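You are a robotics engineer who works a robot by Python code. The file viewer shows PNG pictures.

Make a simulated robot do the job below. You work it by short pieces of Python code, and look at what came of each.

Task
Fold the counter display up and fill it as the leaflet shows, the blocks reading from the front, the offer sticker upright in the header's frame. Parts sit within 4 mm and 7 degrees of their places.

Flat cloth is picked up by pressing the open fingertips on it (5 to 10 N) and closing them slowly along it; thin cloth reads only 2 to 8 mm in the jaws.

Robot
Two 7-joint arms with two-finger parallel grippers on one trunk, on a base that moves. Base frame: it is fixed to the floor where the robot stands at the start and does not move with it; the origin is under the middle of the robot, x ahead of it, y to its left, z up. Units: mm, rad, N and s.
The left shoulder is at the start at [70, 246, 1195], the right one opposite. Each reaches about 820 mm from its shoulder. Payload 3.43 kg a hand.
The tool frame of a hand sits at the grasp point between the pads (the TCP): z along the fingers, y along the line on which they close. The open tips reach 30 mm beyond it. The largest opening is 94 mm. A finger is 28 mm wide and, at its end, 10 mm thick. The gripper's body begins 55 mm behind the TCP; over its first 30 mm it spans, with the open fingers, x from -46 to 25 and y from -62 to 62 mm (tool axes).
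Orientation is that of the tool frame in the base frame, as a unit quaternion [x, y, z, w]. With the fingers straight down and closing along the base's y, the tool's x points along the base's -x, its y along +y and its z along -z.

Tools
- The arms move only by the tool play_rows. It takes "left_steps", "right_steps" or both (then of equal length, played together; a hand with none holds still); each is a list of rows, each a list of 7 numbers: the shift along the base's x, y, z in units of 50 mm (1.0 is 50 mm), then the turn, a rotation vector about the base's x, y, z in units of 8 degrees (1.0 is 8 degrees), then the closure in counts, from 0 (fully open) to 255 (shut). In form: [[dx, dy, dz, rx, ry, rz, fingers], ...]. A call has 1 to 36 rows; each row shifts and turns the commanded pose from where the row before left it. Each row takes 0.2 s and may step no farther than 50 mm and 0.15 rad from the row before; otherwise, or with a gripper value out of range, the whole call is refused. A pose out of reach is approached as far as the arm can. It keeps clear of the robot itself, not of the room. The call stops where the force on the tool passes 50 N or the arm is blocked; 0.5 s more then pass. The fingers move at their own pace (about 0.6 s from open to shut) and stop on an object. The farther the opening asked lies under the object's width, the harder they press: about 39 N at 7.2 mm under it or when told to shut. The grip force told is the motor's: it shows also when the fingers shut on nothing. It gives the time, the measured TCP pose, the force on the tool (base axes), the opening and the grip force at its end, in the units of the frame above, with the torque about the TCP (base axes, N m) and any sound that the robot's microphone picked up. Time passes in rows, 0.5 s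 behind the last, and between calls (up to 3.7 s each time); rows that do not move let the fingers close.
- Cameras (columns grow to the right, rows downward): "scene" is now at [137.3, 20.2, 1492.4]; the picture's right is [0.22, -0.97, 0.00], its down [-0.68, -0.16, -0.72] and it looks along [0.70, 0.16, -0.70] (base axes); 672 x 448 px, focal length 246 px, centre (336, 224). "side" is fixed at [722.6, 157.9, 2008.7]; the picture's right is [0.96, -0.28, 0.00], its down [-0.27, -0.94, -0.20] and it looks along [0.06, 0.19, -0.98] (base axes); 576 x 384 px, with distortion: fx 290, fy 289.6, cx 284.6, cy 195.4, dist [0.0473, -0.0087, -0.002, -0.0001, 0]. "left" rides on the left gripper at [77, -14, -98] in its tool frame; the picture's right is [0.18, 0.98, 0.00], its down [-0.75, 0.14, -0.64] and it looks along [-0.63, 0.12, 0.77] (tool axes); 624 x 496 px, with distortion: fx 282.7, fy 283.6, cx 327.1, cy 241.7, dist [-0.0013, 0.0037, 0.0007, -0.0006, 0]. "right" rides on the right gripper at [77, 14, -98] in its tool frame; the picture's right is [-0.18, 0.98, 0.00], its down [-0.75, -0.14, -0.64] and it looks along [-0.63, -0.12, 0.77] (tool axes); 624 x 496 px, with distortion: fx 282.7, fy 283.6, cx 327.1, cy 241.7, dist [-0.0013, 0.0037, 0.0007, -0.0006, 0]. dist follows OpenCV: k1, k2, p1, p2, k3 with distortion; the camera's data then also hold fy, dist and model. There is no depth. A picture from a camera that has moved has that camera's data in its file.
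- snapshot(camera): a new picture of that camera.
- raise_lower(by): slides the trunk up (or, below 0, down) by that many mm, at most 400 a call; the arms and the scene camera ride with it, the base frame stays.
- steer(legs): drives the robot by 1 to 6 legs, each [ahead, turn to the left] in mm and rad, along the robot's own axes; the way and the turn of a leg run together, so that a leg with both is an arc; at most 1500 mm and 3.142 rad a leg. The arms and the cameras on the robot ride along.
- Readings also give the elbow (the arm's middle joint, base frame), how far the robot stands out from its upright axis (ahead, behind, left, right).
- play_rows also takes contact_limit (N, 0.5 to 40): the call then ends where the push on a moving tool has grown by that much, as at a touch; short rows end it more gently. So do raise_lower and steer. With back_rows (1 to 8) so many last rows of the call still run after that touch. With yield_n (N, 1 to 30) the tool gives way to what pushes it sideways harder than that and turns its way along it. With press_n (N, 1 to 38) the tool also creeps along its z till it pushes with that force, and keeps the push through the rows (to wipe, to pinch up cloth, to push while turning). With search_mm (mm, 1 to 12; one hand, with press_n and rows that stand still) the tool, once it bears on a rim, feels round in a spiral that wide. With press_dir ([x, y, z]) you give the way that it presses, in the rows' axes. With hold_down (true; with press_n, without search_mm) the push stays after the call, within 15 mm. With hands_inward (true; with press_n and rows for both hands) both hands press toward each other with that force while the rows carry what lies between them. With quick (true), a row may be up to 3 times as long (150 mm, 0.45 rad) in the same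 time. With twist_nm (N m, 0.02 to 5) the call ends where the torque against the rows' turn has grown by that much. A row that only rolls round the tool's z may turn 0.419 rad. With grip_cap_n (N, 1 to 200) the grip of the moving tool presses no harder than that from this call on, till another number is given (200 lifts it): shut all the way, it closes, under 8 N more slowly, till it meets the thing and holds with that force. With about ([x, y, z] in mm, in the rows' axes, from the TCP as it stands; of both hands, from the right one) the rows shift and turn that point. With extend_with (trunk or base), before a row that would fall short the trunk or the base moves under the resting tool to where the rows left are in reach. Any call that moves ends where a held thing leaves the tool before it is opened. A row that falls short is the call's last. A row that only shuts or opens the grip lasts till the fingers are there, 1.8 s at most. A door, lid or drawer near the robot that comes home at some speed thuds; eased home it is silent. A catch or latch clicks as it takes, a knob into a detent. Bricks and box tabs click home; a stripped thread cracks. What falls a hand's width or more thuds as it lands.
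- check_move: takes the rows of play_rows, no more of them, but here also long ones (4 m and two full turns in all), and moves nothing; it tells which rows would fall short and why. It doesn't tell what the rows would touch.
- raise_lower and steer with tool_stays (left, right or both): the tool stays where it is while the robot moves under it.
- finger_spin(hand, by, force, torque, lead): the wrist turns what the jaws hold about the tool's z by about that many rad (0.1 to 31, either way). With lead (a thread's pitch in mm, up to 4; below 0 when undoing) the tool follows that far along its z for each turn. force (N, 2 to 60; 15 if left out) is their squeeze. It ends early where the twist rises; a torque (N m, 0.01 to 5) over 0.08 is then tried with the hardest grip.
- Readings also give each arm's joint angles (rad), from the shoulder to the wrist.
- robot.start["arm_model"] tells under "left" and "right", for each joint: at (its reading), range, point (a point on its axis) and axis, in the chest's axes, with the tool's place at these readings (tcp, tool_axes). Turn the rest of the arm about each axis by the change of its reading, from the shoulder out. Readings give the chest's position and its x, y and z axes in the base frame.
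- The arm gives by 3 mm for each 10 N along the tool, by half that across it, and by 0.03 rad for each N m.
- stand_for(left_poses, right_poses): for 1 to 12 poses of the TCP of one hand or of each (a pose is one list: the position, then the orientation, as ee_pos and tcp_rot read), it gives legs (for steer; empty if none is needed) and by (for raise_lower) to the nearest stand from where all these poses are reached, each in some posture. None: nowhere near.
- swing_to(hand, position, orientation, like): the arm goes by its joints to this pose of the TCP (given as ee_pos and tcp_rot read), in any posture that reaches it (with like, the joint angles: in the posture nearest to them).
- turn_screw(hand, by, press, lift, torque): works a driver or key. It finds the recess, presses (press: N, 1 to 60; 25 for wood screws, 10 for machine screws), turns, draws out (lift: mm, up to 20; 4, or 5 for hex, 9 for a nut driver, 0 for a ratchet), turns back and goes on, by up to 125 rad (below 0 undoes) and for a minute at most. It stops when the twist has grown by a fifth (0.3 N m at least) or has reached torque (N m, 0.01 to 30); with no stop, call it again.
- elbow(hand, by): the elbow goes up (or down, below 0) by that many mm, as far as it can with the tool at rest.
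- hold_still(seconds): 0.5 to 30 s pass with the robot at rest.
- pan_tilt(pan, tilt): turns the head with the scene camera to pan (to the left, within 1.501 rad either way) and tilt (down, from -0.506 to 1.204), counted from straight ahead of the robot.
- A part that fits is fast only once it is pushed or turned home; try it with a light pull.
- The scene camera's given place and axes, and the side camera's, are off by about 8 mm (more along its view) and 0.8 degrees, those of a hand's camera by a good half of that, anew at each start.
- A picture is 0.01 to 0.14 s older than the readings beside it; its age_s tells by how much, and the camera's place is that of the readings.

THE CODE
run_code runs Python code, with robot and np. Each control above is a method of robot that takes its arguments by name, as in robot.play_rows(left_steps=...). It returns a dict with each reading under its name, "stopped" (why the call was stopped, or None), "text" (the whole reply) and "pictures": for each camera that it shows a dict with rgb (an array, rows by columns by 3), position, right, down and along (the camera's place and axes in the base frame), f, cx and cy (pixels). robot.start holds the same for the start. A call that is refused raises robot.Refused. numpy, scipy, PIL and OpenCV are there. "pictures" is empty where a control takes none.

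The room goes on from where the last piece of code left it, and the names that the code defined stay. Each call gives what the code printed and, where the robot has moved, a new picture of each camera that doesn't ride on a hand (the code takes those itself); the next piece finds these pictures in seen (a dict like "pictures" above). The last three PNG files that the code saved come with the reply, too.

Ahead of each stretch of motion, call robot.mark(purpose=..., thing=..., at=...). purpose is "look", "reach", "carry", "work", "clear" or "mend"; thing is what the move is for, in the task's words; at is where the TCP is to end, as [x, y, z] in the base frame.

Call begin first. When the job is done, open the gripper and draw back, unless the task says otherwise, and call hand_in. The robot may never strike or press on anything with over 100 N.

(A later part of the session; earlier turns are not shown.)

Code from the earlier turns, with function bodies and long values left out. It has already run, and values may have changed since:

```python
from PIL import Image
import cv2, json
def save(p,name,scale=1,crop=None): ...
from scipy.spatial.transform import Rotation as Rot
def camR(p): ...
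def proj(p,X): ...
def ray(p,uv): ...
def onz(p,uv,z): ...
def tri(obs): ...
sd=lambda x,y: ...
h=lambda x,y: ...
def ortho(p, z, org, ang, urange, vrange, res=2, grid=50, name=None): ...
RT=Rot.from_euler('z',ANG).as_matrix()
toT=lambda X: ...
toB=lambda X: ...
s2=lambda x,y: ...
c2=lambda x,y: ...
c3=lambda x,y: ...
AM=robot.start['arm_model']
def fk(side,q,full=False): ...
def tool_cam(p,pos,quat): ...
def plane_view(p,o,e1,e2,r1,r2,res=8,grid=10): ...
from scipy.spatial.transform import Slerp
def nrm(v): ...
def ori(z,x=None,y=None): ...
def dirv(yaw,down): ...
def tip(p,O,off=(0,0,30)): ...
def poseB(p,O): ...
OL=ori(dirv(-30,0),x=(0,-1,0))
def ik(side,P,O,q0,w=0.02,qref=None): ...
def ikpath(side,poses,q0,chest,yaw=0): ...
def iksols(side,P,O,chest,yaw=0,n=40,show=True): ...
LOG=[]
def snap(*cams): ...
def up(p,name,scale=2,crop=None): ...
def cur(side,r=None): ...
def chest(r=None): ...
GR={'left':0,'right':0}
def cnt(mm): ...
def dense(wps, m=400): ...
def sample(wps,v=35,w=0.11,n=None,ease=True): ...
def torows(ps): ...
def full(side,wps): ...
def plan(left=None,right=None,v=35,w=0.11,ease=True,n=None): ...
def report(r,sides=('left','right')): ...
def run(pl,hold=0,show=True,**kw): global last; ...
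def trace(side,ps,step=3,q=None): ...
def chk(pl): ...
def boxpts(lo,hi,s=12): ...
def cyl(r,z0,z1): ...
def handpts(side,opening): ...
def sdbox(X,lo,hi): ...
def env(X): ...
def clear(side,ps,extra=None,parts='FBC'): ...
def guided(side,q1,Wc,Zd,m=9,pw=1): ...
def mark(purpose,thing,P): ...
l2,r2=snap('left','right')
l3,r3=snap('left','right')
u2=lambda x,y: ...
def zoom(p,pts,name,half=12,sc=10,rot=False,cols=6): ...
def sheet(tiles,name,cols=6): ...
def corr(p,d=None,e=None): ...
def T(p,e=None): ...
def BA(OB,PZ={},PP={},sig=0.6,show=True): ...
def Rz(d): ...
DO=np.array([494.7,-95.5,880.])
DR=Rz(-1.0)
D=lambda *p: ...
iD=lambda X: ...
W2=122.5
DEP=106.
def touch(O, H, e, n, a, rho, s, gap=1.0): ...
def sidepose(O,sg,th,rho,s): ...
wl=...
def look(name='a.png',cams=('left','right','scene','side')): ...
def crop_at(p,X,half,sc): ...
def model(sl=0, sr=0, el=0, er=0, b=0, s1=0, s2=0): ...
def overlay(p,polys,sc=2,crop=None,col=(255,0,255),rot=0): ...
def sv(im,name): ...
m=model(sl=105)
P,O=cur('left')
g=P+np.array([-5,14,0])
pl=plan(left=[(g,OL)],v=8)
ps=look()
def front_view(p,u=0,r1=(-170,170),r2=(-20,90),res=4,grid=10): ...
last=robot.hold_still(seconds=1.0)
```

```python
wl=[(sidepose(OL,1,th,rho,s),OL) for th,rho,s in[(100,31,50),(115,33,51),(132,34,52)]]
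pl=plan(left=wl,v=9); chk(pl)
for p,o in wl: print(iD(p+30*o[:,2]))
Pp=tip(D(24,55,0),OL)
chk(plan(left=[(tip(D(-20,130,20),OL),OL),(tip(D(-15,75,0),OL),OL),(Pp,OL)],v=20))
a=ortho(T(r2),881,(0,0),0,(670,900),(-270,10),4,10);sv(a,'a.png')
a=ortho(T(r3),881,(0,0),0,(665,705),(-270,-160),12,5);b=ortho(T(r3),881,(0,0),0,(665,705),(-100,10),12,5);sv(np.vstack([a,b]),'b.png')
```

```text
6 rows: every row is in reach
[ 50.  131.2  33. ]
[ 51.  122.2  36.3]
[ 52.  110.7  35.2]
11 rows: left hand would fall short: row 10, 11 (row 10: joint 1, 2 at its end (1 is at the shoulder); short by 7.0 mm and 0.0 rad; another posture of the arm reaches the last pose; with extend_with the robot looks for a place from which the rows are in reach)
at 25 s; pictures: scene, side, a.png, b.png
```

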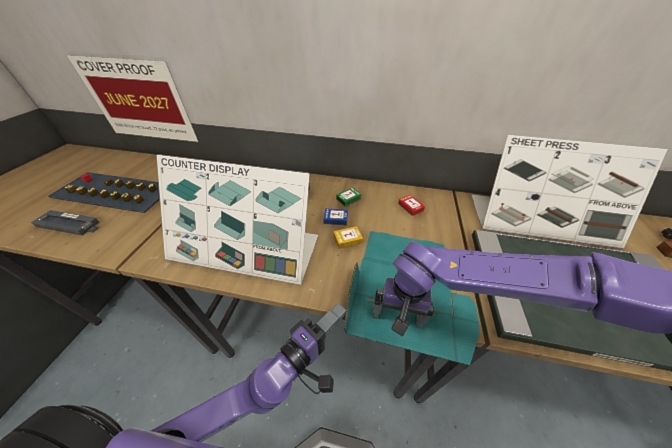

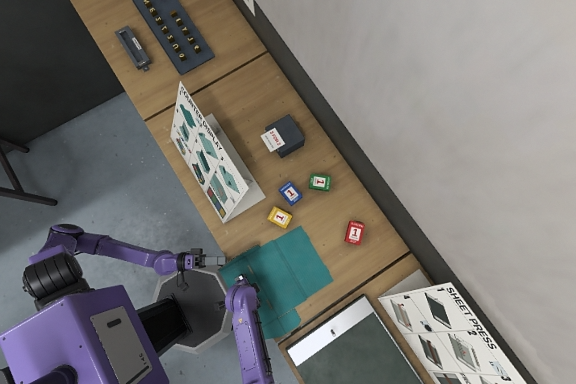

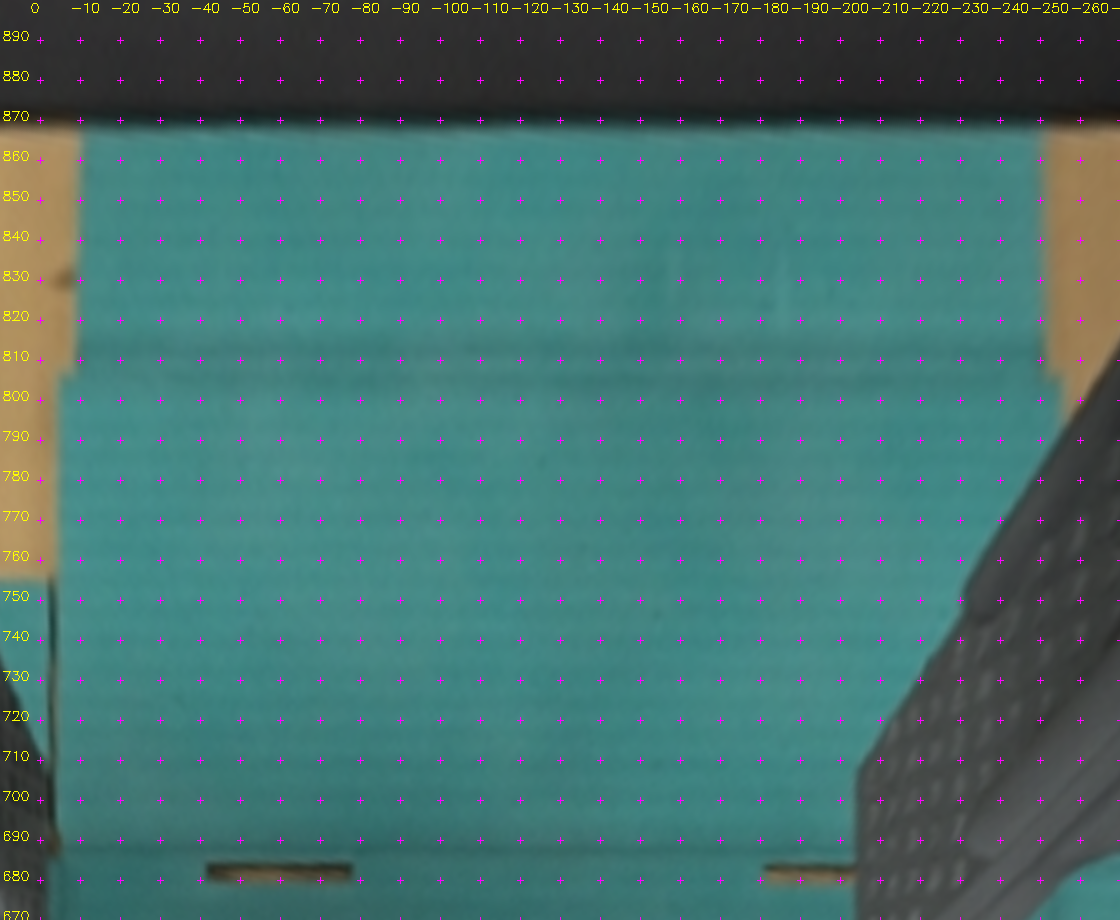

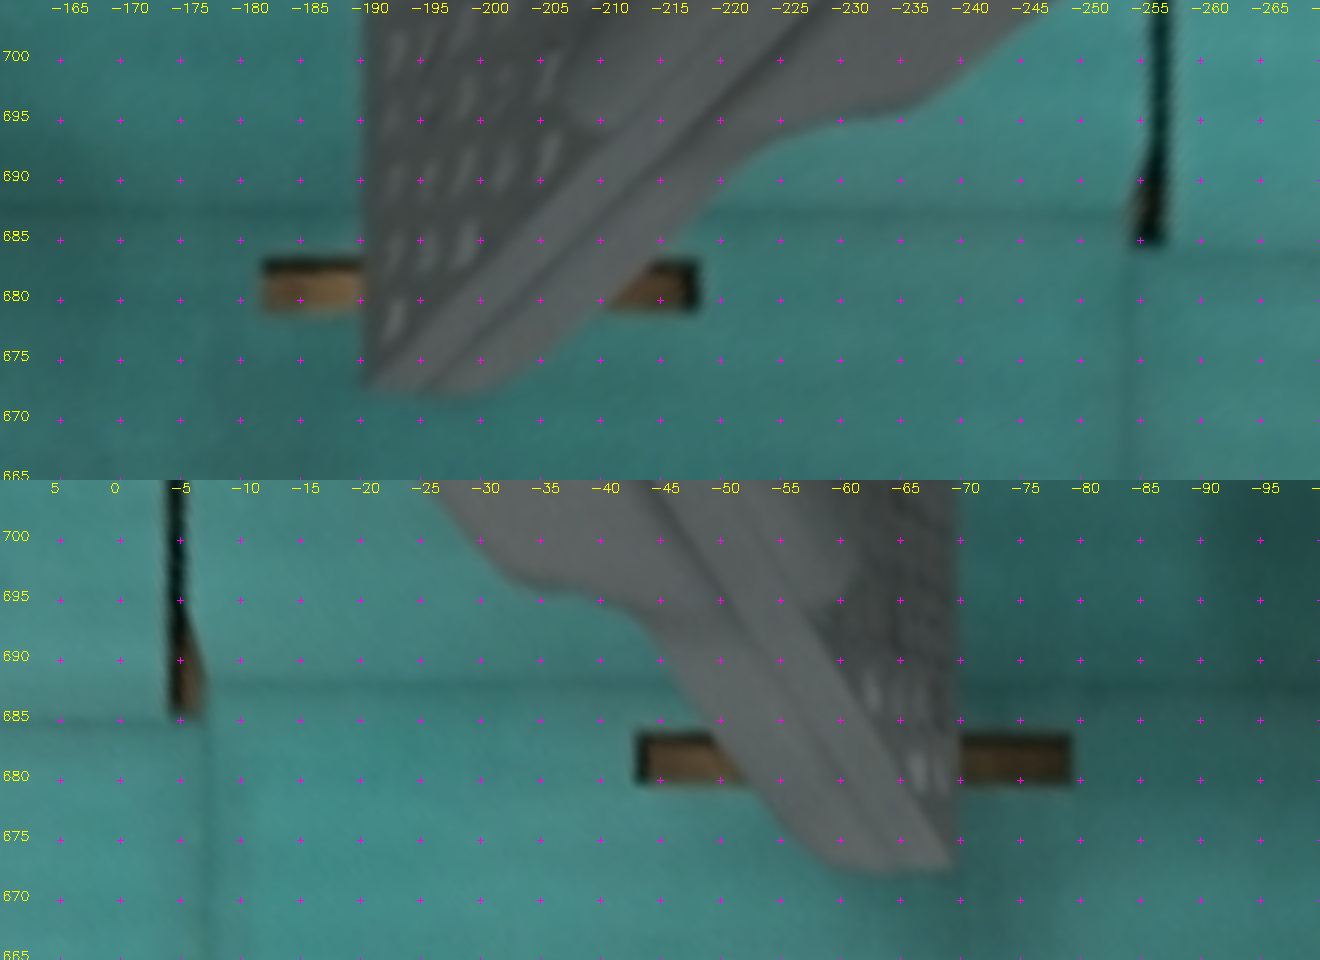

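```python
mark('work','left side flap of the display',wl[-1][0])
run(pl,hold=3,contact_limit=12)
pk=snap('left')
g=tip(D(22,148,40),OL)
pl=plan(left=[(sidepose(OL,1,105,35,49),OL),(g,OL)],v=12); chk(pl)
mark('clear','left side flap of the display',g)
run(pl,hold=2)
ps=look()
sv(np.hstack([front_view(pk,0,(-145,-85),(-10,50),10),front_view(ps['left'],0,(-145,-85),(-10,50),10)]),'a.png')
```

```text
t 27.8 stopped: None
  left TCP [522.5  30.4 914.7] tip [548.6  15.5 915. ] z [0.868, -0.497, 0.009] x [-0.497, -0.868, -0.004] F [-1.   6.7  0.5] M [0.07, -0.01, 0.13] open 0.0 gf 30.1 q [2.87, 2.5, -0.76, 2.19, 1.82, -0.47, -2.91]
  right TCP [559.8 -85.8 912.5] tip [559.9 -85.8 882.5] z [0.002, -0.0, -1.0] x [-1.0, 0.002, -0.002] F [ 1.9 -3.7 10.5] M [-0.02, -0.03, 0.05] open 93.9 gf 0.1 q [1.75, 0.5, 1.12, 1.89, 1.22, 1.39, -2.2]
  >> left_mean force: [-3.38, 6.22, 0.35]
  >> right_mean force: [2.83, -2.85, 10.31]
  >> left joints allow a turn about the tool's z of: [0.0, -5.934]
6 rows: every row is in reach
t 29.5 stopped: None
  left TCP [493.2  61.7 920.1] tip [519.2  46.6 919.9] z [0.864, -0.503, -0.006] x [-0.503, -0.864, 0.003] F [ 0.3 -0.1  0.4] M [0.01, -0.0, 0.0] open 0.0 gf 29.8 q [2.73, 2.35, -0.69, 2.3, 1.73, -0.5, -2.76]
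  right TCP [559.7 -85.8 912.5] tip [559.8 -85.8 882.5] z [0.002, -0.0, -1.0] x [-1.0, 0.002, -0.002] F [ 2.  -1.1 10.6] M [-0.06, -0.03, 0.06] open 93.9 gf 0.1 q [1.75, 0.5, 1.12, 1.89, 1.22, 1.39, -2.19]
  >> left_mean force: [0.33, 0.01, -0.03]
  >> right_mean force: [1.86, -1.35, 10.68]
  >> left joints allow a turn about the tool's z of: [0.349, -5.76]
at 30 s; pictures: scene, side, a.png
```

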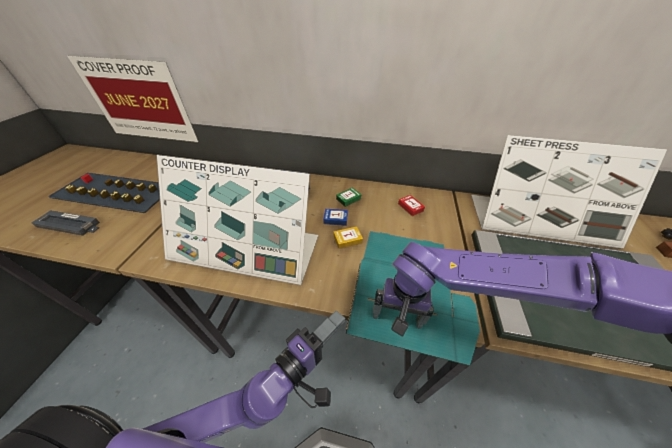

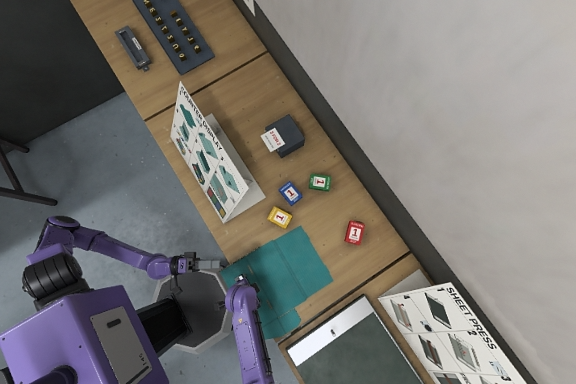

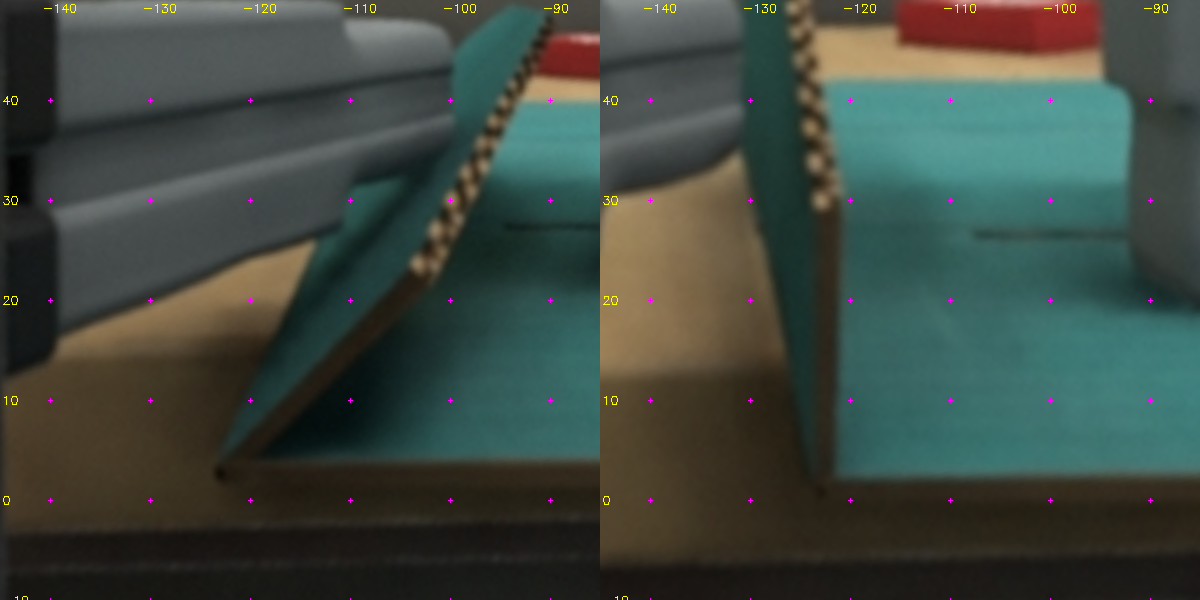

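```python
def selfmotion(side,q,steps=14,ds=0.2,sg=1):
    ch,yw=chest(); q=np.array(q,float); P,O=fk(side,q); rg=np.array(AM[side]['range']); prev=None
    for i in range(steps):
        p,o,pts,ax=fk(side,q,True); J=np.vstack([np.cross(ax,p-pts).T/300,ax.T]); n=np.linalg.svd(J)[2][-1]
        if prev is None: n*=sg*np.sign((fk(side,q+n*.01,True)[2][3]-pts[3])[2])
        elif n@prev<0: n=-n
        prev=n
        for k in range(4):
            q=q+n*ds/4
            p,o,pts,ax=fk(side,q,True); J=np.vstack([np.cross(ax,p-pts).T/300,ax.T]); q=q+np.linalg.pinv(J)@np.r_[(P-p)/300,Rot.from_matrix(O@o.T).as_rotvec()]
            n2=np.linalg.svd(J)[2][-1]; n=n2*np.sign(n2@n)
        prev=n
        print(np.round(q,2).tolist(),'elbow',pts[3]+ch,'ok' if ((q>rg[:,0])&(q<rg[:,1])).all() else 'OUT')
selfmotion('left',last['left_joint angles'],16,0.35)
for yaw,vv in((-30,70),(-40,60),(-20,60),(-45,50)):
    o=ori(dirv(yaw,0),x=(0,-1,0)); print(yaw,vv)
    chk(plan(left=[(tip(D(-20,130,25),OL),OL),(tip(D(-15,vv+25,0),o),o),(tip(D(24,vv,0),o),o),(tip(D(24,vv,40),o),o),(tip(D(90,vv,5),o),o)],v=20))
```

```text
[2.9, 2.23, -0.87, 2.3, 1.84, -0.67, -2.69] elbow [ 167.8  444.  1002.1] ok
[3.1, 2.15, -1.07, 2.3, 1.94, -0.82, -2.63] elbow [ 202.4  456.9 1015.5] OUT
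[3.32, 2.1, -1.29, 2.3, 2.02, -0.94, -2.56] elbow [ 233.2  463.8 1028.6] OUT
[3.54, 2.09, -1.51, 2.3, 2.1, -1.06, -2.5] elbow [ 261.6  466.5 1041.6] OUT
[3.76, 2.09, -1.74, 2.3, 2.18, -1.17, -2.43] elbow [ 289.   465.6 1055.1] OUT
[3.97, 2.12, -1.96, 2.3, 2.26, -1.29, -2.36] elbow [ 317.1  461.1 1069.9] OUT
[4.17, 2.18, -2.16, 2.3, 2.36, -1.42, -2.27] elbow [ 346.9  452.  1086.7] OUT
[4.35, 2.27, -2.35, 2.3, 2.48, -1.57, -2.16] elbow [ 378.3  436.5 1105.8] OUT
[4.5, 2.39, -2.5, 2.3, 2.62, -1.73, -2.03] elbow [ 409.2  413.8 1126.4] OUT
[4.62, 2.52, -2.62, 2.3, 2.78, -1.9, -1.87] elbow [ 436.5  384.4 1147.1] OUT
[4.7, 2.67, -2.71, 2.3, 2.95, -2.06, -1.7] elbow [ 458.2  350.5 1166.1] OUT
[4.76, 2.81, -2.78, 2.3, 3.14, -2.21, -1.52] elbow [ 473.4  314.3 1182.6] OUT
[4.81, 2.94, -2.84, 2.3, 3.34, -2.36, -1.32] elbow [ 482.5  277.5 1196.2] OUT
[4.85, 3.07, -2.88, 2.3, 3.55, -2.5, -1.12] elbow [ 486.1  241.4 1207.1] OUT
[4.88, 3.2, -2.92, 2.3, 3.76, -2.62, -0.91] elbow [ 485.1  206.5 1215.5] OUT
[4.9, 3.32, -2.96, 2.3, 3.98, -2.74, -0.7] elbow [ 480.   173.  1221.5] OUT
-30 70
15 rows: left hand would fall short: row 12, 13, 14, 15 (row 12: joint 1, 2, 7 at its end (1 is at the shoulder); short by 12.0 mm and 0.0 rad; another posture of the arm reaches the last pose; with extend_with the robot looks for a place from which the rows are in reach)
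-40 60
15 rows: left hand would fall short: row 12, 13, 14, 15 (row 12: joint 1, 2, 7 at its end (1 is at the shoulder); short by 4.0 mm and 0.0 rad; another posture of the arm reaches the last pose; with extend_with the robot looks for a place from which the rows are in reach)
-20 60
15 rows: left hand would fall short: row 7, 8, 11, 12, 13, 14, 15 (row 7: joint 1, 2 at its end (1 is at the shoulder); short by 7.0 mm and 0.0 rad; another posture of the arm reaches the last pose; with extend_with the robot looks for a place from which the rows are in reach)
-45 50
15 rows: left hand would fall short: row 12, 13, 14, 15 (row 12: joint 1, 2, 7 at its end (1 is at the shoulder); short by 12.0 mm and 0.0 rad; another posture of the arm reaches the last pose; with extend_with the robot looks for a place from which the rows are in reach)
at 30 s; pictures: scene, side
```

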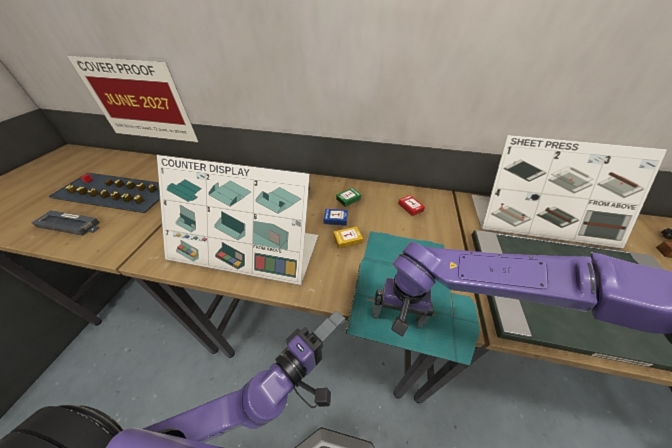

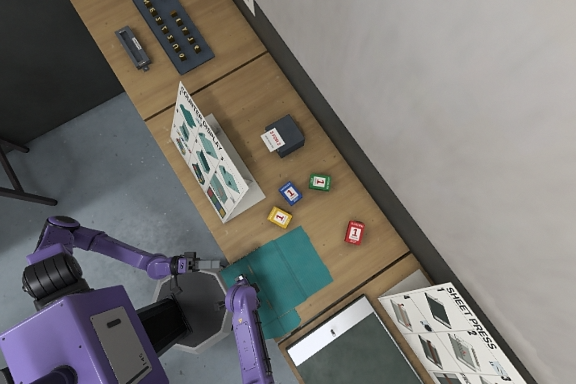

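```python
def swingpath(side,q1,q0=None,n=20):
    ch,yw=chest(); Rc=Rot.from_euler('z',yw).as_matrix(); q0=np.array(last[side+'_joint angles'] if q0 is None else q0); out=[]
    for t in np.linspace(0,1,n+1):
        p,o,pts,ax=fk(side,q0+(np.array(q1)-q0)*t,True); out.append((Rc@p+ch,Rc@o,GR[side],Rc@pts[3]+ch))
    return out
ch,yw=chest()
tg=tip(D(-35,90,5),OL)
for like in([0.72,0.62,1.28,2.05,2.41,-1.39,-2.46],[0.3,0.7,1.7,2.1,2.1,-1.0,-2.7],[0.0,0.6,2.1,2.1,1.9,-0.8,-2.8]):
    q1_,e,a=ik('left',tg-ch,OL,like,0.01); print(q1_.round(2).tolist(),e,a)
    sp=swingpath('left',q1_,n=10)
    for p,o,g_,el in sp: print('  ',p+30*o[:,2],o[:,2].round(2).tolist(),el)
    clear('left',[x[:3] for x in sp])
```

```text
[0.64, 0.78, 1.16, 2.18, 2.26, -1.49, -2.4] 0.0013698227942493006 0.0002860992991168945
   [518.5  48.4 920.7] [0.86, -0.5, -0.01] [130.8 422.3 988.9]
   [511.4 134.7 870.4] [0.91, -0.38, -0.15] [ 113.1  456.4 1034.9]
   [500.3 206.  845.1] [0.92, -0.3, -0.24] [ 114.1  483.9 1082.6]
   [494.6 253.5 837.8] [0.92, -0.26, -0.28] [ 133.2  503.8 1124.8]
   [496.6 272.4 839. ] [0.91, -0.27, -0.3] [ 166.7  515.4 1155. ]
   [502.8 262.  841.2] [0.9, -0.32, -0.29] [ 209.1  518.2 1168.8]
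   [506.7 226.  841.6] [0.88, -0.4, -0.26] [ 253.3  512.2 1163.9]
   [503.4 171.6 842.4] [0.85, -0.48, -0.21] [ 292.1  497.9 1141.2]
   [491.8 108.2 848.1] [0.83, -0.54, -0.14] [ 319.1  475.8 1104.1]
   [475.6  46.1 862.5] [0.83, -0.55, -0.06] [ 329.9  447.  1057.8]
   [461.3  -5.6 885. ] [0.87, -0.5, -0.0] [ 322.3  412.5 1009.2]
left clearance {('F', 'table'): (22.2, 1)}
[0.18, 0.84, 1.63, 2.18, 1.96, -1.14, -2.57] 0.0014758197199776875 0.0005363876111660768
   [518.5  48.4 920.7] [0.86, -0.5, -0.01] [130.8 422.3 988.9]
   [508.  140.1 865.9] [0.91, -0.39, -0.16] [ 105.9  456.1 1038.3]
   [492.3 212.8 838.6] [0.91, -0.32, -0.27] [ 103.8  483.5 1089.9]
   [483.1 256.4 829.8] [0.89, -0.3, -0.33] [ 123.1  503.5 1133.8]
   [482.3 266.  828.3] [0.87, -0.34, -0.36] [ 158.2  515.3 1161.9]
   [484.4 243.  826.7] [0.83, -0.43, -0.36] [ 200.8  518.5 1169.2]
   [482.4 194.4 825.3] [0.79, -0.53, -0.32] [ 241.   513.2 1154.6]
   [473.8 131.7 829. ] [0.75, -0.61, -0.25] [ 269.7  500.1 1121.3]
   [462.6  68.7 842.3] [0.75, -0.65, -0.15] [ 280.1  480.1 1075.9]
   [456.4  19.1 863.9] [0.79, -0.62, -0.05] [ 268.7  454.2 1027.1]
   [461.3  -5.6 885. ] [0.87, -0.5, -0.0] [235.9 423.8 983.9]
left clearance {('F', 'table'): (25.2, 1)}
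[-0.16, 0.78, 1.97, 2.18, 1.74, -0.89, -2.65] 0.0019563444448311537 0.0007822732333858011
   [518.5  48.4 920.7] [0.86, -0.5, -0.01] [130.8 422.3 988.9]
   [504.8 144.7 862. ] [0.9, -0.4, -0.18] [ 102.2  457.6 1042.7]
   [485.7 217.6 833.5] [0.89, -0.34, -0.3] [ 100.9  485.9 1098.5]
   [474.5 255.5 823.8] [0.86, -0.35, -0.37] [ 124.2  505.9 1143.8]
   [471.4 253.9 819.7] [0.81, -0.42, -0.41] [ 164.   516.7 1168.6]
   [468.7 216.7 815.7] [0.75, -0.53, -0.41] [ 208.6  518.1 1168. ]
   [459.8 155.1 815.1] [0.68, -0.64, -0.35] [ 245.3  510.5 1142.8]
   [446.3  85.1 825.2] [0.65, -0.72, -0.25] [ 263.6  494.9 1099.8]
   [437.6  24.9 847.5] [0.66, -0.74, -0.13] [ 257.2  472.5 1049.4]
   [442.8  -9.2 873. ] [0.74, -0.67, -0.03] [ 225.1  444.8 1003.4]
   [461.3  -5.6 885. ] [0.87, -0.5, -0.0] [171.6 413.4 972.5]
left clearance {('F', 'table'): (28.1, 1)}
at 30 s; pictures: none, as the robot has not moved
```

```python
tg=tip(D(-25,48,1),OL)
mark('reach','front edge of the display base',tg)
P,O=cur('left')
run(plan(left=[(P+np.array([-38,22,0]),OL,cnt(32))],v=24),show=False)
q1_,e,a=ik('left',tg-ch,OL,[0.66,0.7,1.2,2.1,2.3,-1.45,-2.42],0.01); print(q1_.round(2).tolist(),e)
sp=swingpath('left',q1_,n=20); clear('left',[x[:3] for x in sp]); print(np.array([x[0]+30*x[1][:,2] for x in sp[::2]]))
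last=robot.swing_to(hand='left',position=[float(x) for x in toB(tg)],orientation=[float(x) for x in Rot.from_matrix(RT@OL).as_quat()],like=[float(x) for x in q1_])
report(last)
ps=look(); sv(overlay(ps['left'],model(sl=90),2,rot=-1),'a.png'); sv(front_view(ps['left'],0,(-140,40),(-30,70),7),'b.png')
```

```text
[0.62, 0.63, 1.22, 2.09, 2.33, -1.49, -2.46] 0.0004337495380492047
left clearance {('F', 'table'): (32.2, 12)}
[[480.3  71.5 921.4]
 [477.3 143.2 878.4]
 [474.4 199.8 855.8]
 [477.2 233.9 846.6]
 [485.6 241.4 843.1]
 [495.2 222.4 840.4]
 [500.7 180.9 837.5]
 [498.7 124.1 837.4]
 [489.7  60.9 843.8]
 [478.5   1.  858.6]
 [470.8 -47.4 879.3]]
Traceback (most recent call last):
  File "code32", line 8, in <module>
    last=robot.swing_to(hand='left',position=[float(x) for x in toB(tg)],orientation=[float(x) for x in Rot.from_matrix(RT@OL).as_quat()],like=[float(x) for x in q1_])
Refused: it found no way there; nothing moved
at 31 s; pictures: scene, side
```

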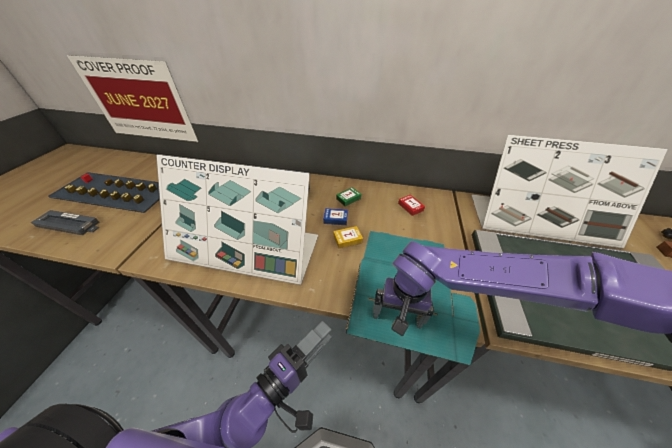

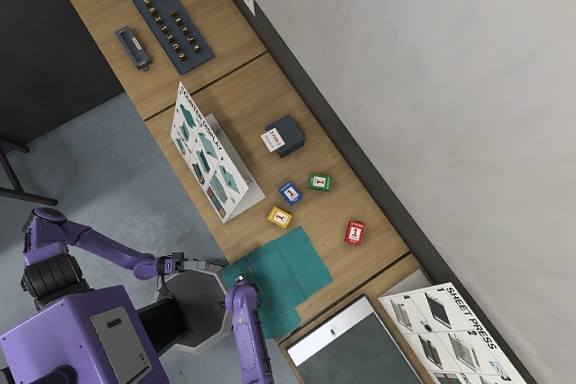

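```python
def swing(side,P,O,like):
    global last
    last=robot.swing_to(hand=side,position=[float(x) for x in toB(P)],orientation=[float(x) for x in Rot.from_matrix(RT@O).as_quat()],like=[float(x) for x in like]); report(last)
print(last['left_joint angles'])
for tp,like in(((468,20,865),[0.9,0.8,0.9,2.1,2.4,-1.6,-2.35]),((470,90,860),[1.0,0.9,0.85,2.1,2.4,-1.6,-2.3])):
    tg=tip(tp,OL); q1_,e,a=ik('left',tg-ch,OL,like,0.01); print(q1_.round(2).tolist(),e)
    sp=swingpath('left',q1_,n=20); clear('left',[x[:3] for x in sp]); print(np.array([x[0] for x in sp[::4]]))
    try:
        swing('left',tg,OL,q1_); break
    except robot.Refused as ex: print(ex)
```

```text
[2.604, 2.194, -0.682, 2.367, 1.571, -0.648, -2.522]
[0.84, 0.76, 0.94, 2.13, 2.34, -1.64, -2.2] 0.00045381096243877773
left clearance {('F', 'table'): (35.2, 13)}
[[454.4  86.6 921.3]
 [446.5 203.8 867. ]
 [452.9 257.4 857.1]
 [469.  230.2 853.6]
 [467.1 141.5 849.4]
 [442.4  34.7 863.3]]
it found no way there; nothing moved
[0.97, 0.95, 0.78, 2.16, 2.21, -1.62, -2.04] 0.0013239199468012665
left clearance {('F', 'table'): (45.8, 14)}
[[454.4  86.6 921.3]
 [444.9 194.3 870.9]
 [444.3 253.7 859.7]
 [455.4 249.5 858.5]
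 [459.3 190.7 854.9]
 [444.6 104.7 858.3]]
t 33.8 stopped: None
  left TCP [443.5 106.5 859.7] tip [469.4  91.4 859.8] z [0.865, -0.501, 0.002] x [-0.501, -0.865, 0.004] F [ 0.3  0.  -0.7] M [-0.02, -0.03, 0.01] open 32.0 gf 0.0 q [0.96, 0.96, 0.8, 2.17, 2.19, -1.6, -2.04]
  right TCP [559.9 -87.2 913.1] tip [560.  -87.2 883.1] z [0.004, -0.001, -1.0] x [-1.0, 0.004, -0.004] F [ 2.3 -0.4  9.4] M [-0.02, -0.09, 0.02] open 93.9 gf 0.1 q [1.75, 0.5, 1.12, 1.89, 1.22, 1.39, -2.19]
at 34 s; pictures: scene, side
```

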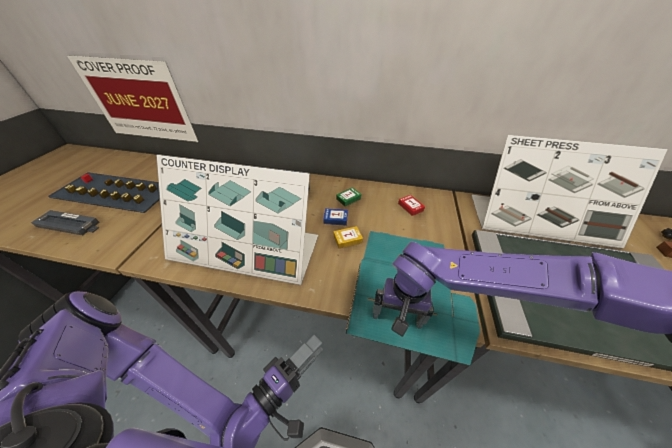

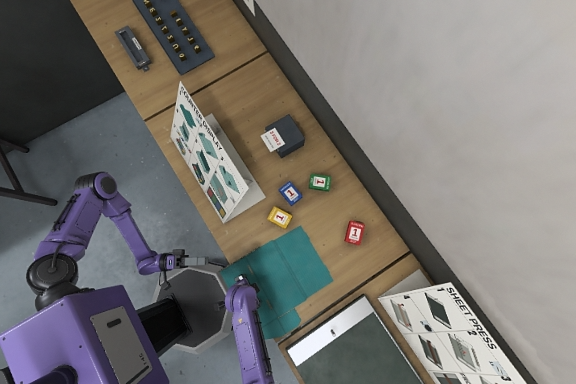

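```python
Pp=tip(D(24,20,1),OL)
pl=plan(left=[(tip(D(-22,70,0),OL),OL),(tip(D(-6,37,1),OL),OL),(Pp,OL)],v=26); chk(pl); clear('left',pl['left'])
mark('reach','front edge of the display base',Pp)
run(pl)
ps=look(); sv(overlay(ps['left'],model(sl=90),2,rot=-1),'a.png'); sv(front_view(ps['left'],0,(-70,30),(-35,35),10,5),'b.png'); sv(overlay(ps['right'],model(sl=90),2,rot=2),'c.png')
```

```text
9 rows: every row is in reach
left clearance {('F', 'table'): (18.3, 9)}
t 36.0 stopped: None
  left TCP [494.8 -61.7 881.6] tip [520.8 -76.6 881.6] z [0.867, -0.498, -0.001] x [-0.498, -0.867, -0.006] F [ 0.  -0.7  0.5] M [0.01, 0.02, -0.02] open 32.0 gf 0.0 q [0.86, 0.48, 1.12, 1.99, 2.58, -1.58, -2.35]
  right TCP [559.8 -87.2 913.1] tip [559.8 -87.2 883.1] z [0.002, -0.0, -1.0] x [-1.0, 0.004, -0.002] F [ 2.6 -0.1 10.8] M [-0.05, -0.03, 0.02] open 93.9 gf 0.1 q [1.75, 0.5, 1.12, 1.89, 1.22, 1.39, -2.19]
  >> left joints allow a turn about the tool's z of: [0.873, -5.934]
at 36 s; pictures: scene, side, a.png, b.png, c.png
```

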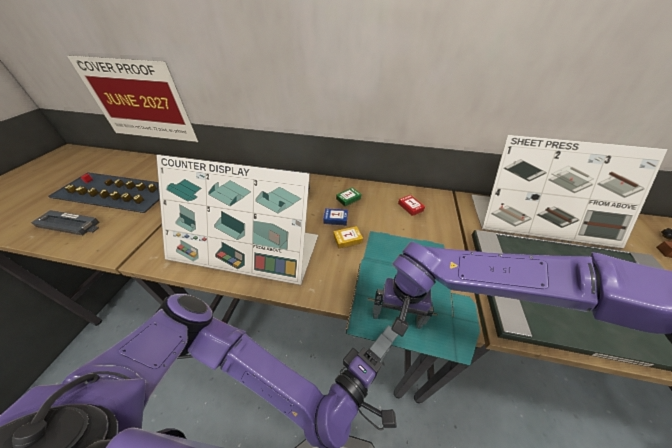

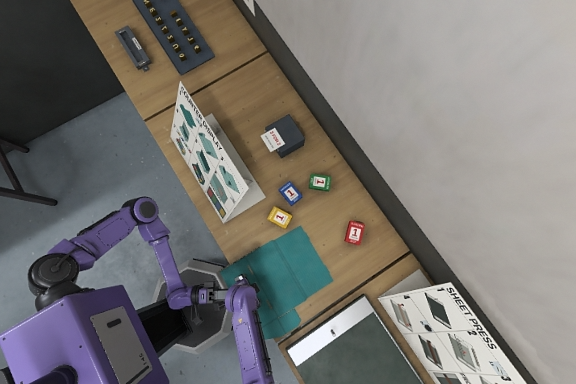

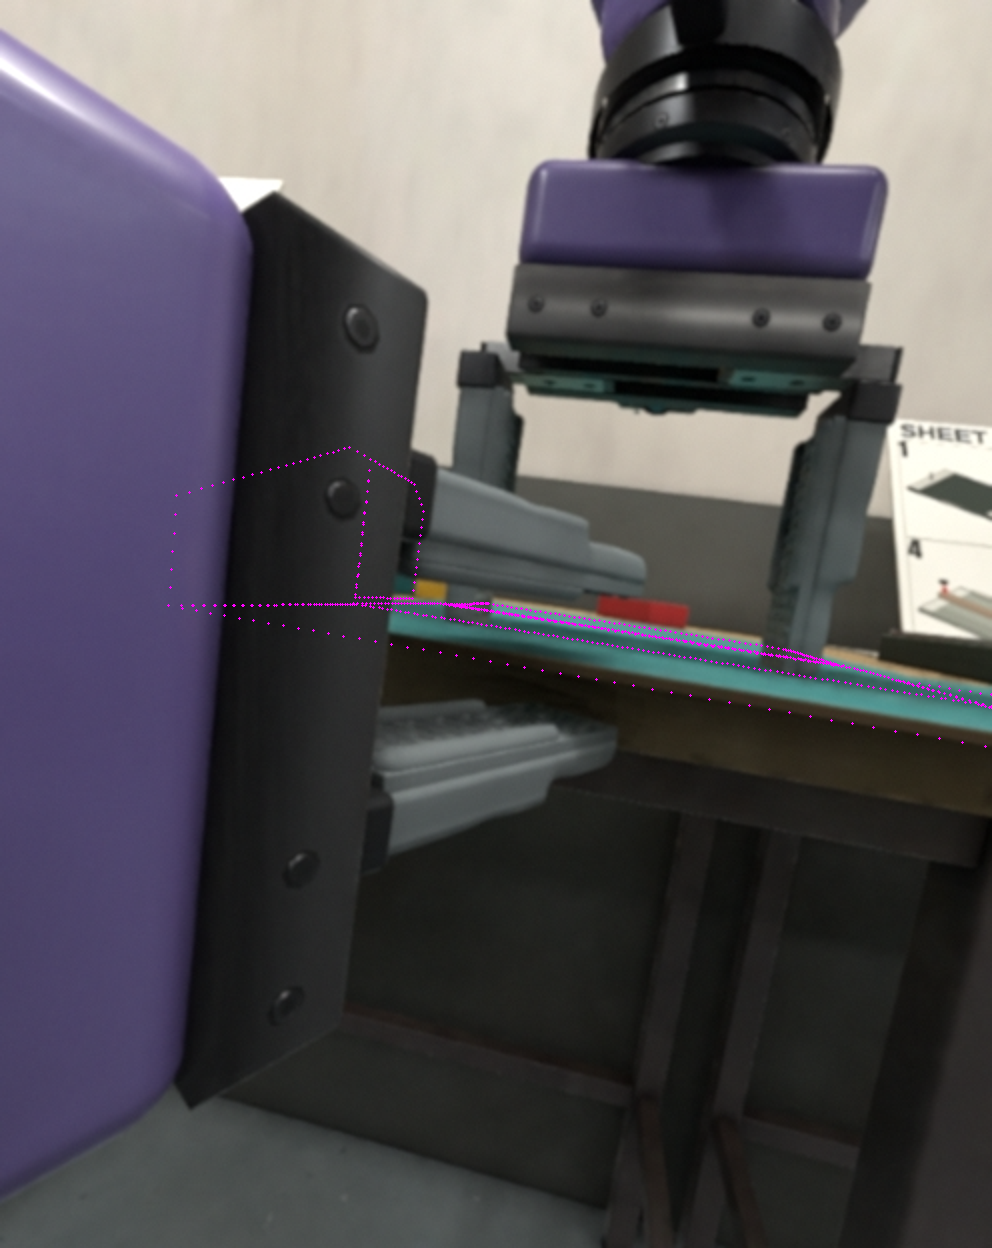

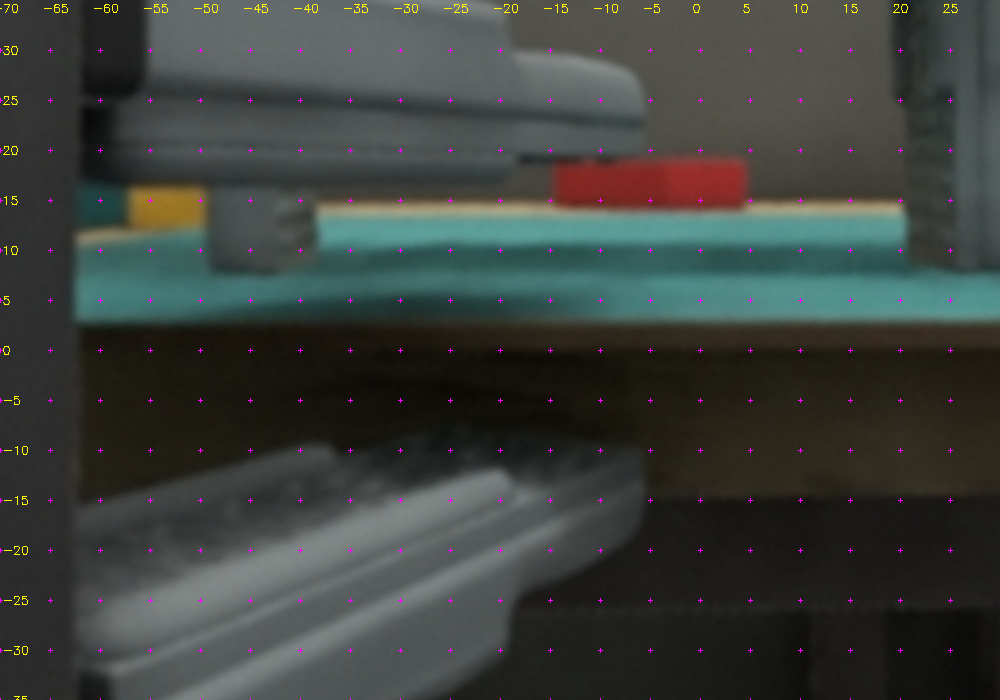

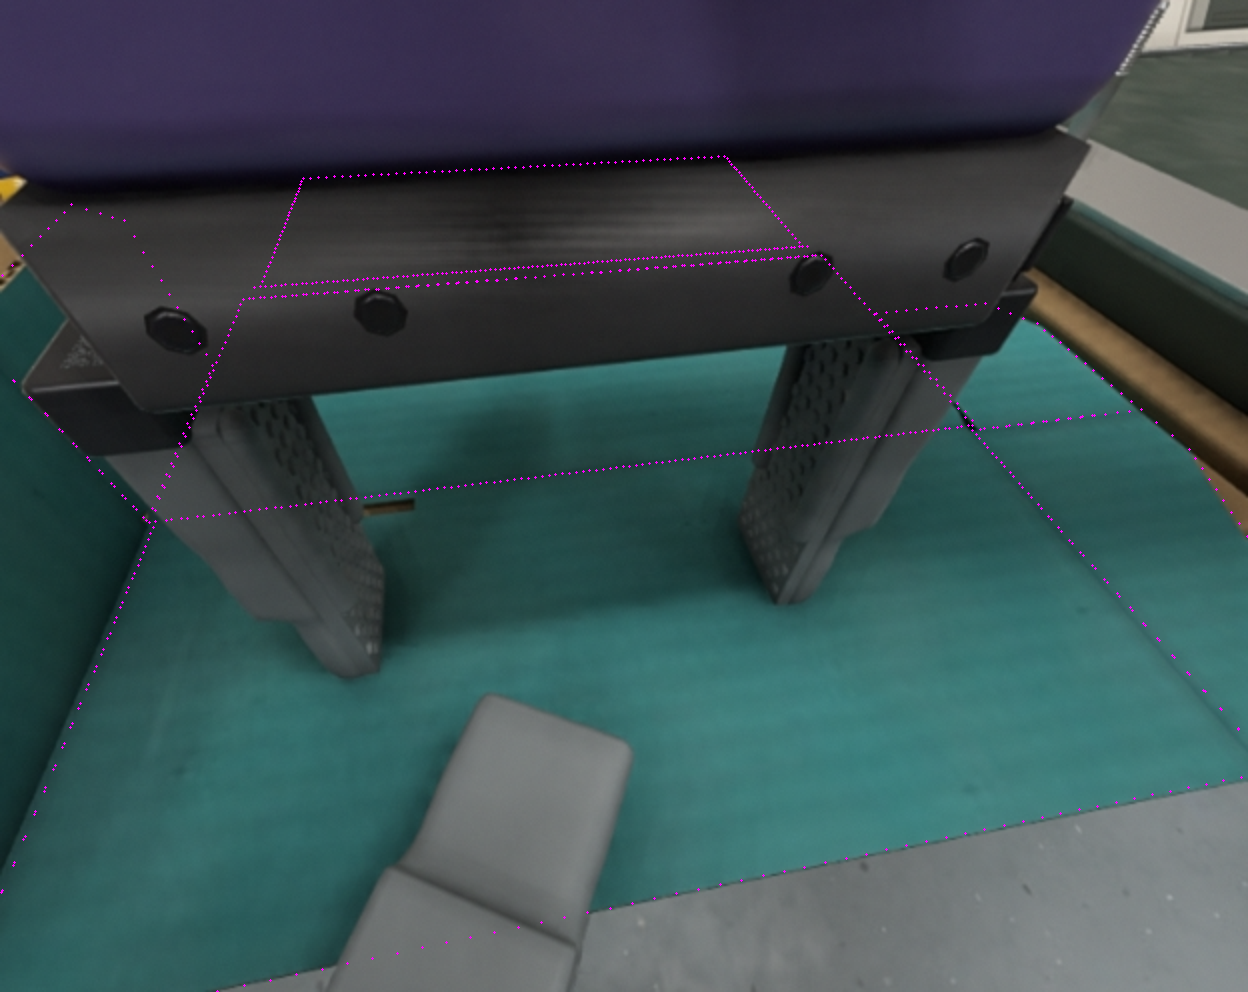

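```python
Pp=tip(D(32,-8,1.3),OL)
pl=plan(left=[(Pp,OL,cnt(20))],v=14); chk(pl); clear('left',pl['left'])
pl['left']+=[(Pp,OL,255)]
mark('reach','front edge of the display base',Pp)
run(pl,hold=3)
ps=look(); sv(front_view(ps['left'],0,(-50,50),(-35,35),10,5),'b.png'); sv(overlay(ps['right'],model(sl=90),2,rot=2),'c.png')
```

```text
2 rows: every row is in reach
left clearance {('F', 'table'): (11.4, 2)}
t 37.9 stopped: None
  left TCP [498.2 -89.4 880.7] tip [ 524.2 -104.3  880.6] z [0.867, -0.498, -0.004] x [-0.498, -0.867, 0.002] F [-1.6 -0.8  0.3] M [-0.02, 0.01, -0.05] open 6.6 gf 38.7 q [0.84, 0.39, 1.16, 1.92, 2.62, -1.57, -2.37]
  right TCP [559.7 -87.1 913.2] tip [559.7 -87.1 883.2] z [0.002, -0.0, -1.0] x [-1.0, 0.004, -0.002] F [ 0.9 -0.4 10.5] M [-0.06, -0.04, 0.04] open 93.9 gf 0.0 q [1.75, 0.5, 1.12, 1.89, 1.22, 1.39, -2.19]
  >> left_mean force: [-1.7, -0.97, -0.17]
  >> right_mean force: [2.06, 0.8, 9.96]
  >> left joints allow a turn about the tool's z of: [0.873, -5.934]
at 38 s; pictures: scene, side, b.png, c.png
```

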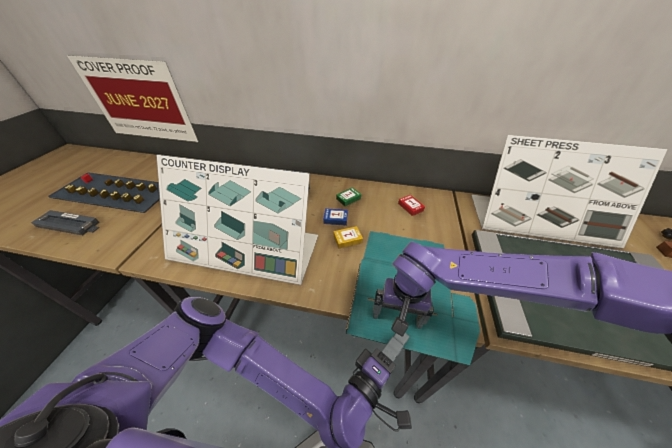

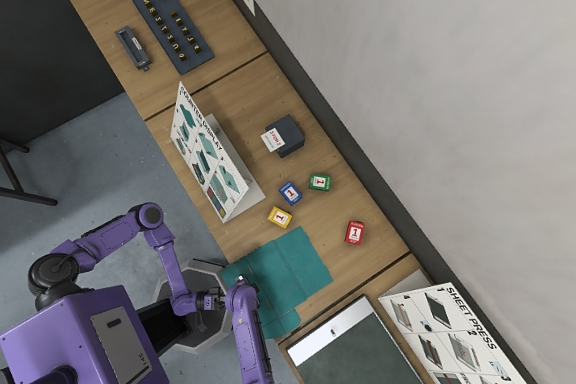

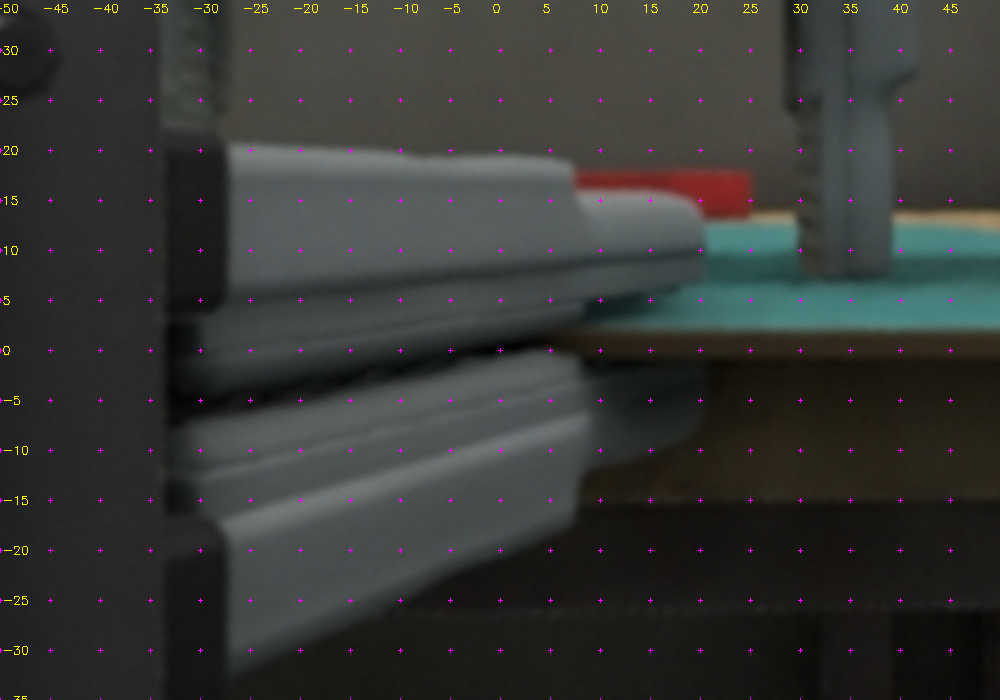

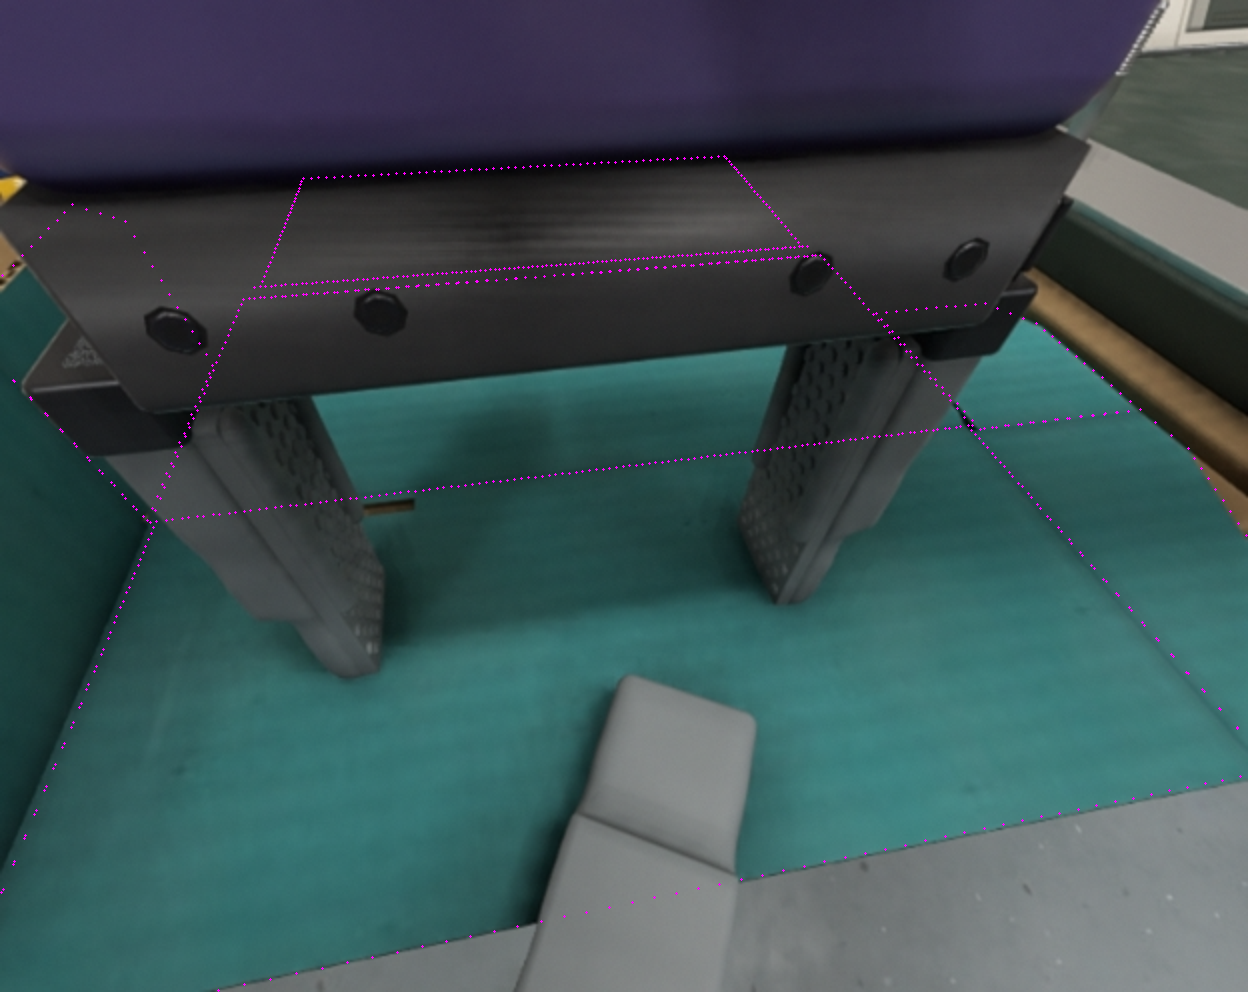

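```python
def ou(yaw,down): return ori(dirv(yaw,down),x=(0,0,1) if down<89 else dirv(yaw,0))
OR1=ou(60,35)
P,O=cur('right')
def mid(A,B,t): return Slerp([0,1],Rot.from_matrix([A,B]))(t).as_matrix()
Oa=mid(O,OR1,0.25);Ob=mid(O,OR1,0.75)
start=sidepose(OR1,-1,0,38,30,gap=12)
wa=[(P+[0,-8,30],O,40),(tip(D(50,-90,50),Oa),Oa,255),(tip(D(25,-185,22),Ob),Ob),(tip(D(22,-182,-22),OR1),OR1),(start,OR1)]
pa=plan(right=wa,v=40,w=0.145); chk(pa); clear('right',pa['right']); trace('right',pa['right'],5)
print(iD(start+30*OR1[:,2]))
```

```text
Traceback (most recent call last):
  File "code36", line 7, in <module>
    start=sidepose(OR1,-1,0,38,30,gap=12)
TypeError: sidepose() got an unexpected keyword argument 'gap'
at 38 s; pictures: none, as the robot has not moved
```

```python
start=sidepose(OR1,-1,0,38,30)-np.array([0,0,12.])
wa=[(P+[0,-8,30],O,40),(tip(D(50,-90,50),Oa),Oa,255),(tip(D(25,-185,22),Ob),Ob),(tip(D(22,-182,-22),OR1),OR1),(start,OR1)]
pa=plan(right=wa,v=40,w=0.145); chk(pa)
def blank(X):
    Y=iD(X); r_=-Y[:,1]-W2; d=np.c_[np.maximum(-Y[:,0],Y[:,0]-172),(r_-np.minimum(62,28+.4*Y[:,0]))*.93,np.abs(Y[:,2]-1)-1]
    return dict(blank=np.linalg.norm(np.maximum(d,0),axis=1)+np.minimum(d.max(1),0))
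clear('right',pa['right'][2:],blank); trace('right',pa['right'],5)
print(iD(start+30*OR1[:,2]))
ws=[]
for th,rho,s,yaw,dn in[(10,37,31,60,35),(30,34,31,60,35),(50,31,35,62,38),(70,29,46,66,43),(90,29,57,70,49),(110,31,62,74,55),(133,33,64,78,60)]:
    o=ou(yaw,dn); ws.append((sidepose(o,-1,th,rho,s),o)); print(th,iD(ws[-1][0]+30*o[:,2]))
pp=plan(right=wa+ws,v=40,w=0.145); chk(pp); clear('right',pp['right'][len(pa['right'])-2:])
```

```text
19 rows: every row is in reach
right clearance {('F', 'table'): (13.8, 17), ('F', 'blank'): (6.6, 17), ('F', 'press'): (35.1, 11), ('B', 'press'): (18.5, 13), ('B', 'table'): (15.0, 17)}
0 tip [559.7 -87.1 883.2] wrist [ 559.3  -87.1 1103.2] elbow [ 459.  -381.  1230.8] [1.75, 0.5, 1.12, 1.89, 1.22, 1.39, -2.19] 0.0
5 tip [ 545.5 -176.   929.4] wrist [ 561.6 -226.3 1143. ] elbow [ 373.5 -491.9 1225.3] [1.8, 0.99, 1.16, 2.07, 1.38, 1.38, -2.14] 0.0
10 tip [ 525.6 -256.6  920.3] wrist [ 525.8 -377.  1104.5] elbow [ 251.2 -549.7 1191.2] [1.71, 1.47, 1.15, 2.11, 1.65, 1.19, -1.99] 0.0
15 tip [ 514.8 -279.9  890. ] wrist [ 459.2 -436.7 1034.1] elbow [ 180.  -554.4 1178.7] [1.63, 1.71, 1.0, 2.14, 2.01, 0.79, -1.75] 0.0
19 tip [ 521.9 -256.5  852.7] wrist [ 431.8 -412.6  978.9] elbow [ 199.  -554.5 1174.8] [1.63, 1.63, 0.79, 2.14, 2.41, 0.38, -1.71] 0.0
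[  30.  -160.5  -27.3]
10 [  31.  -161.8   -9.8]
30 [  31.  -160.7    1.9]
50 [  35.  -155.1   13.1]
70 [  46.  -146.8   22. ]
90 [  57.  -135.8   29. ]
110 [  62.  -121.6   32.7]
133 [  64.  -104.3   28.2]
23 rows: every row is in reach
right clearance {('F', 'table'): (12.9, 0), ('F', 'press'): (42.1, 2), ('B', 'table'): (20.2, 0), ('B', 'press'): (23.7, 1)}
at 38 s; pictures: scene, side
```

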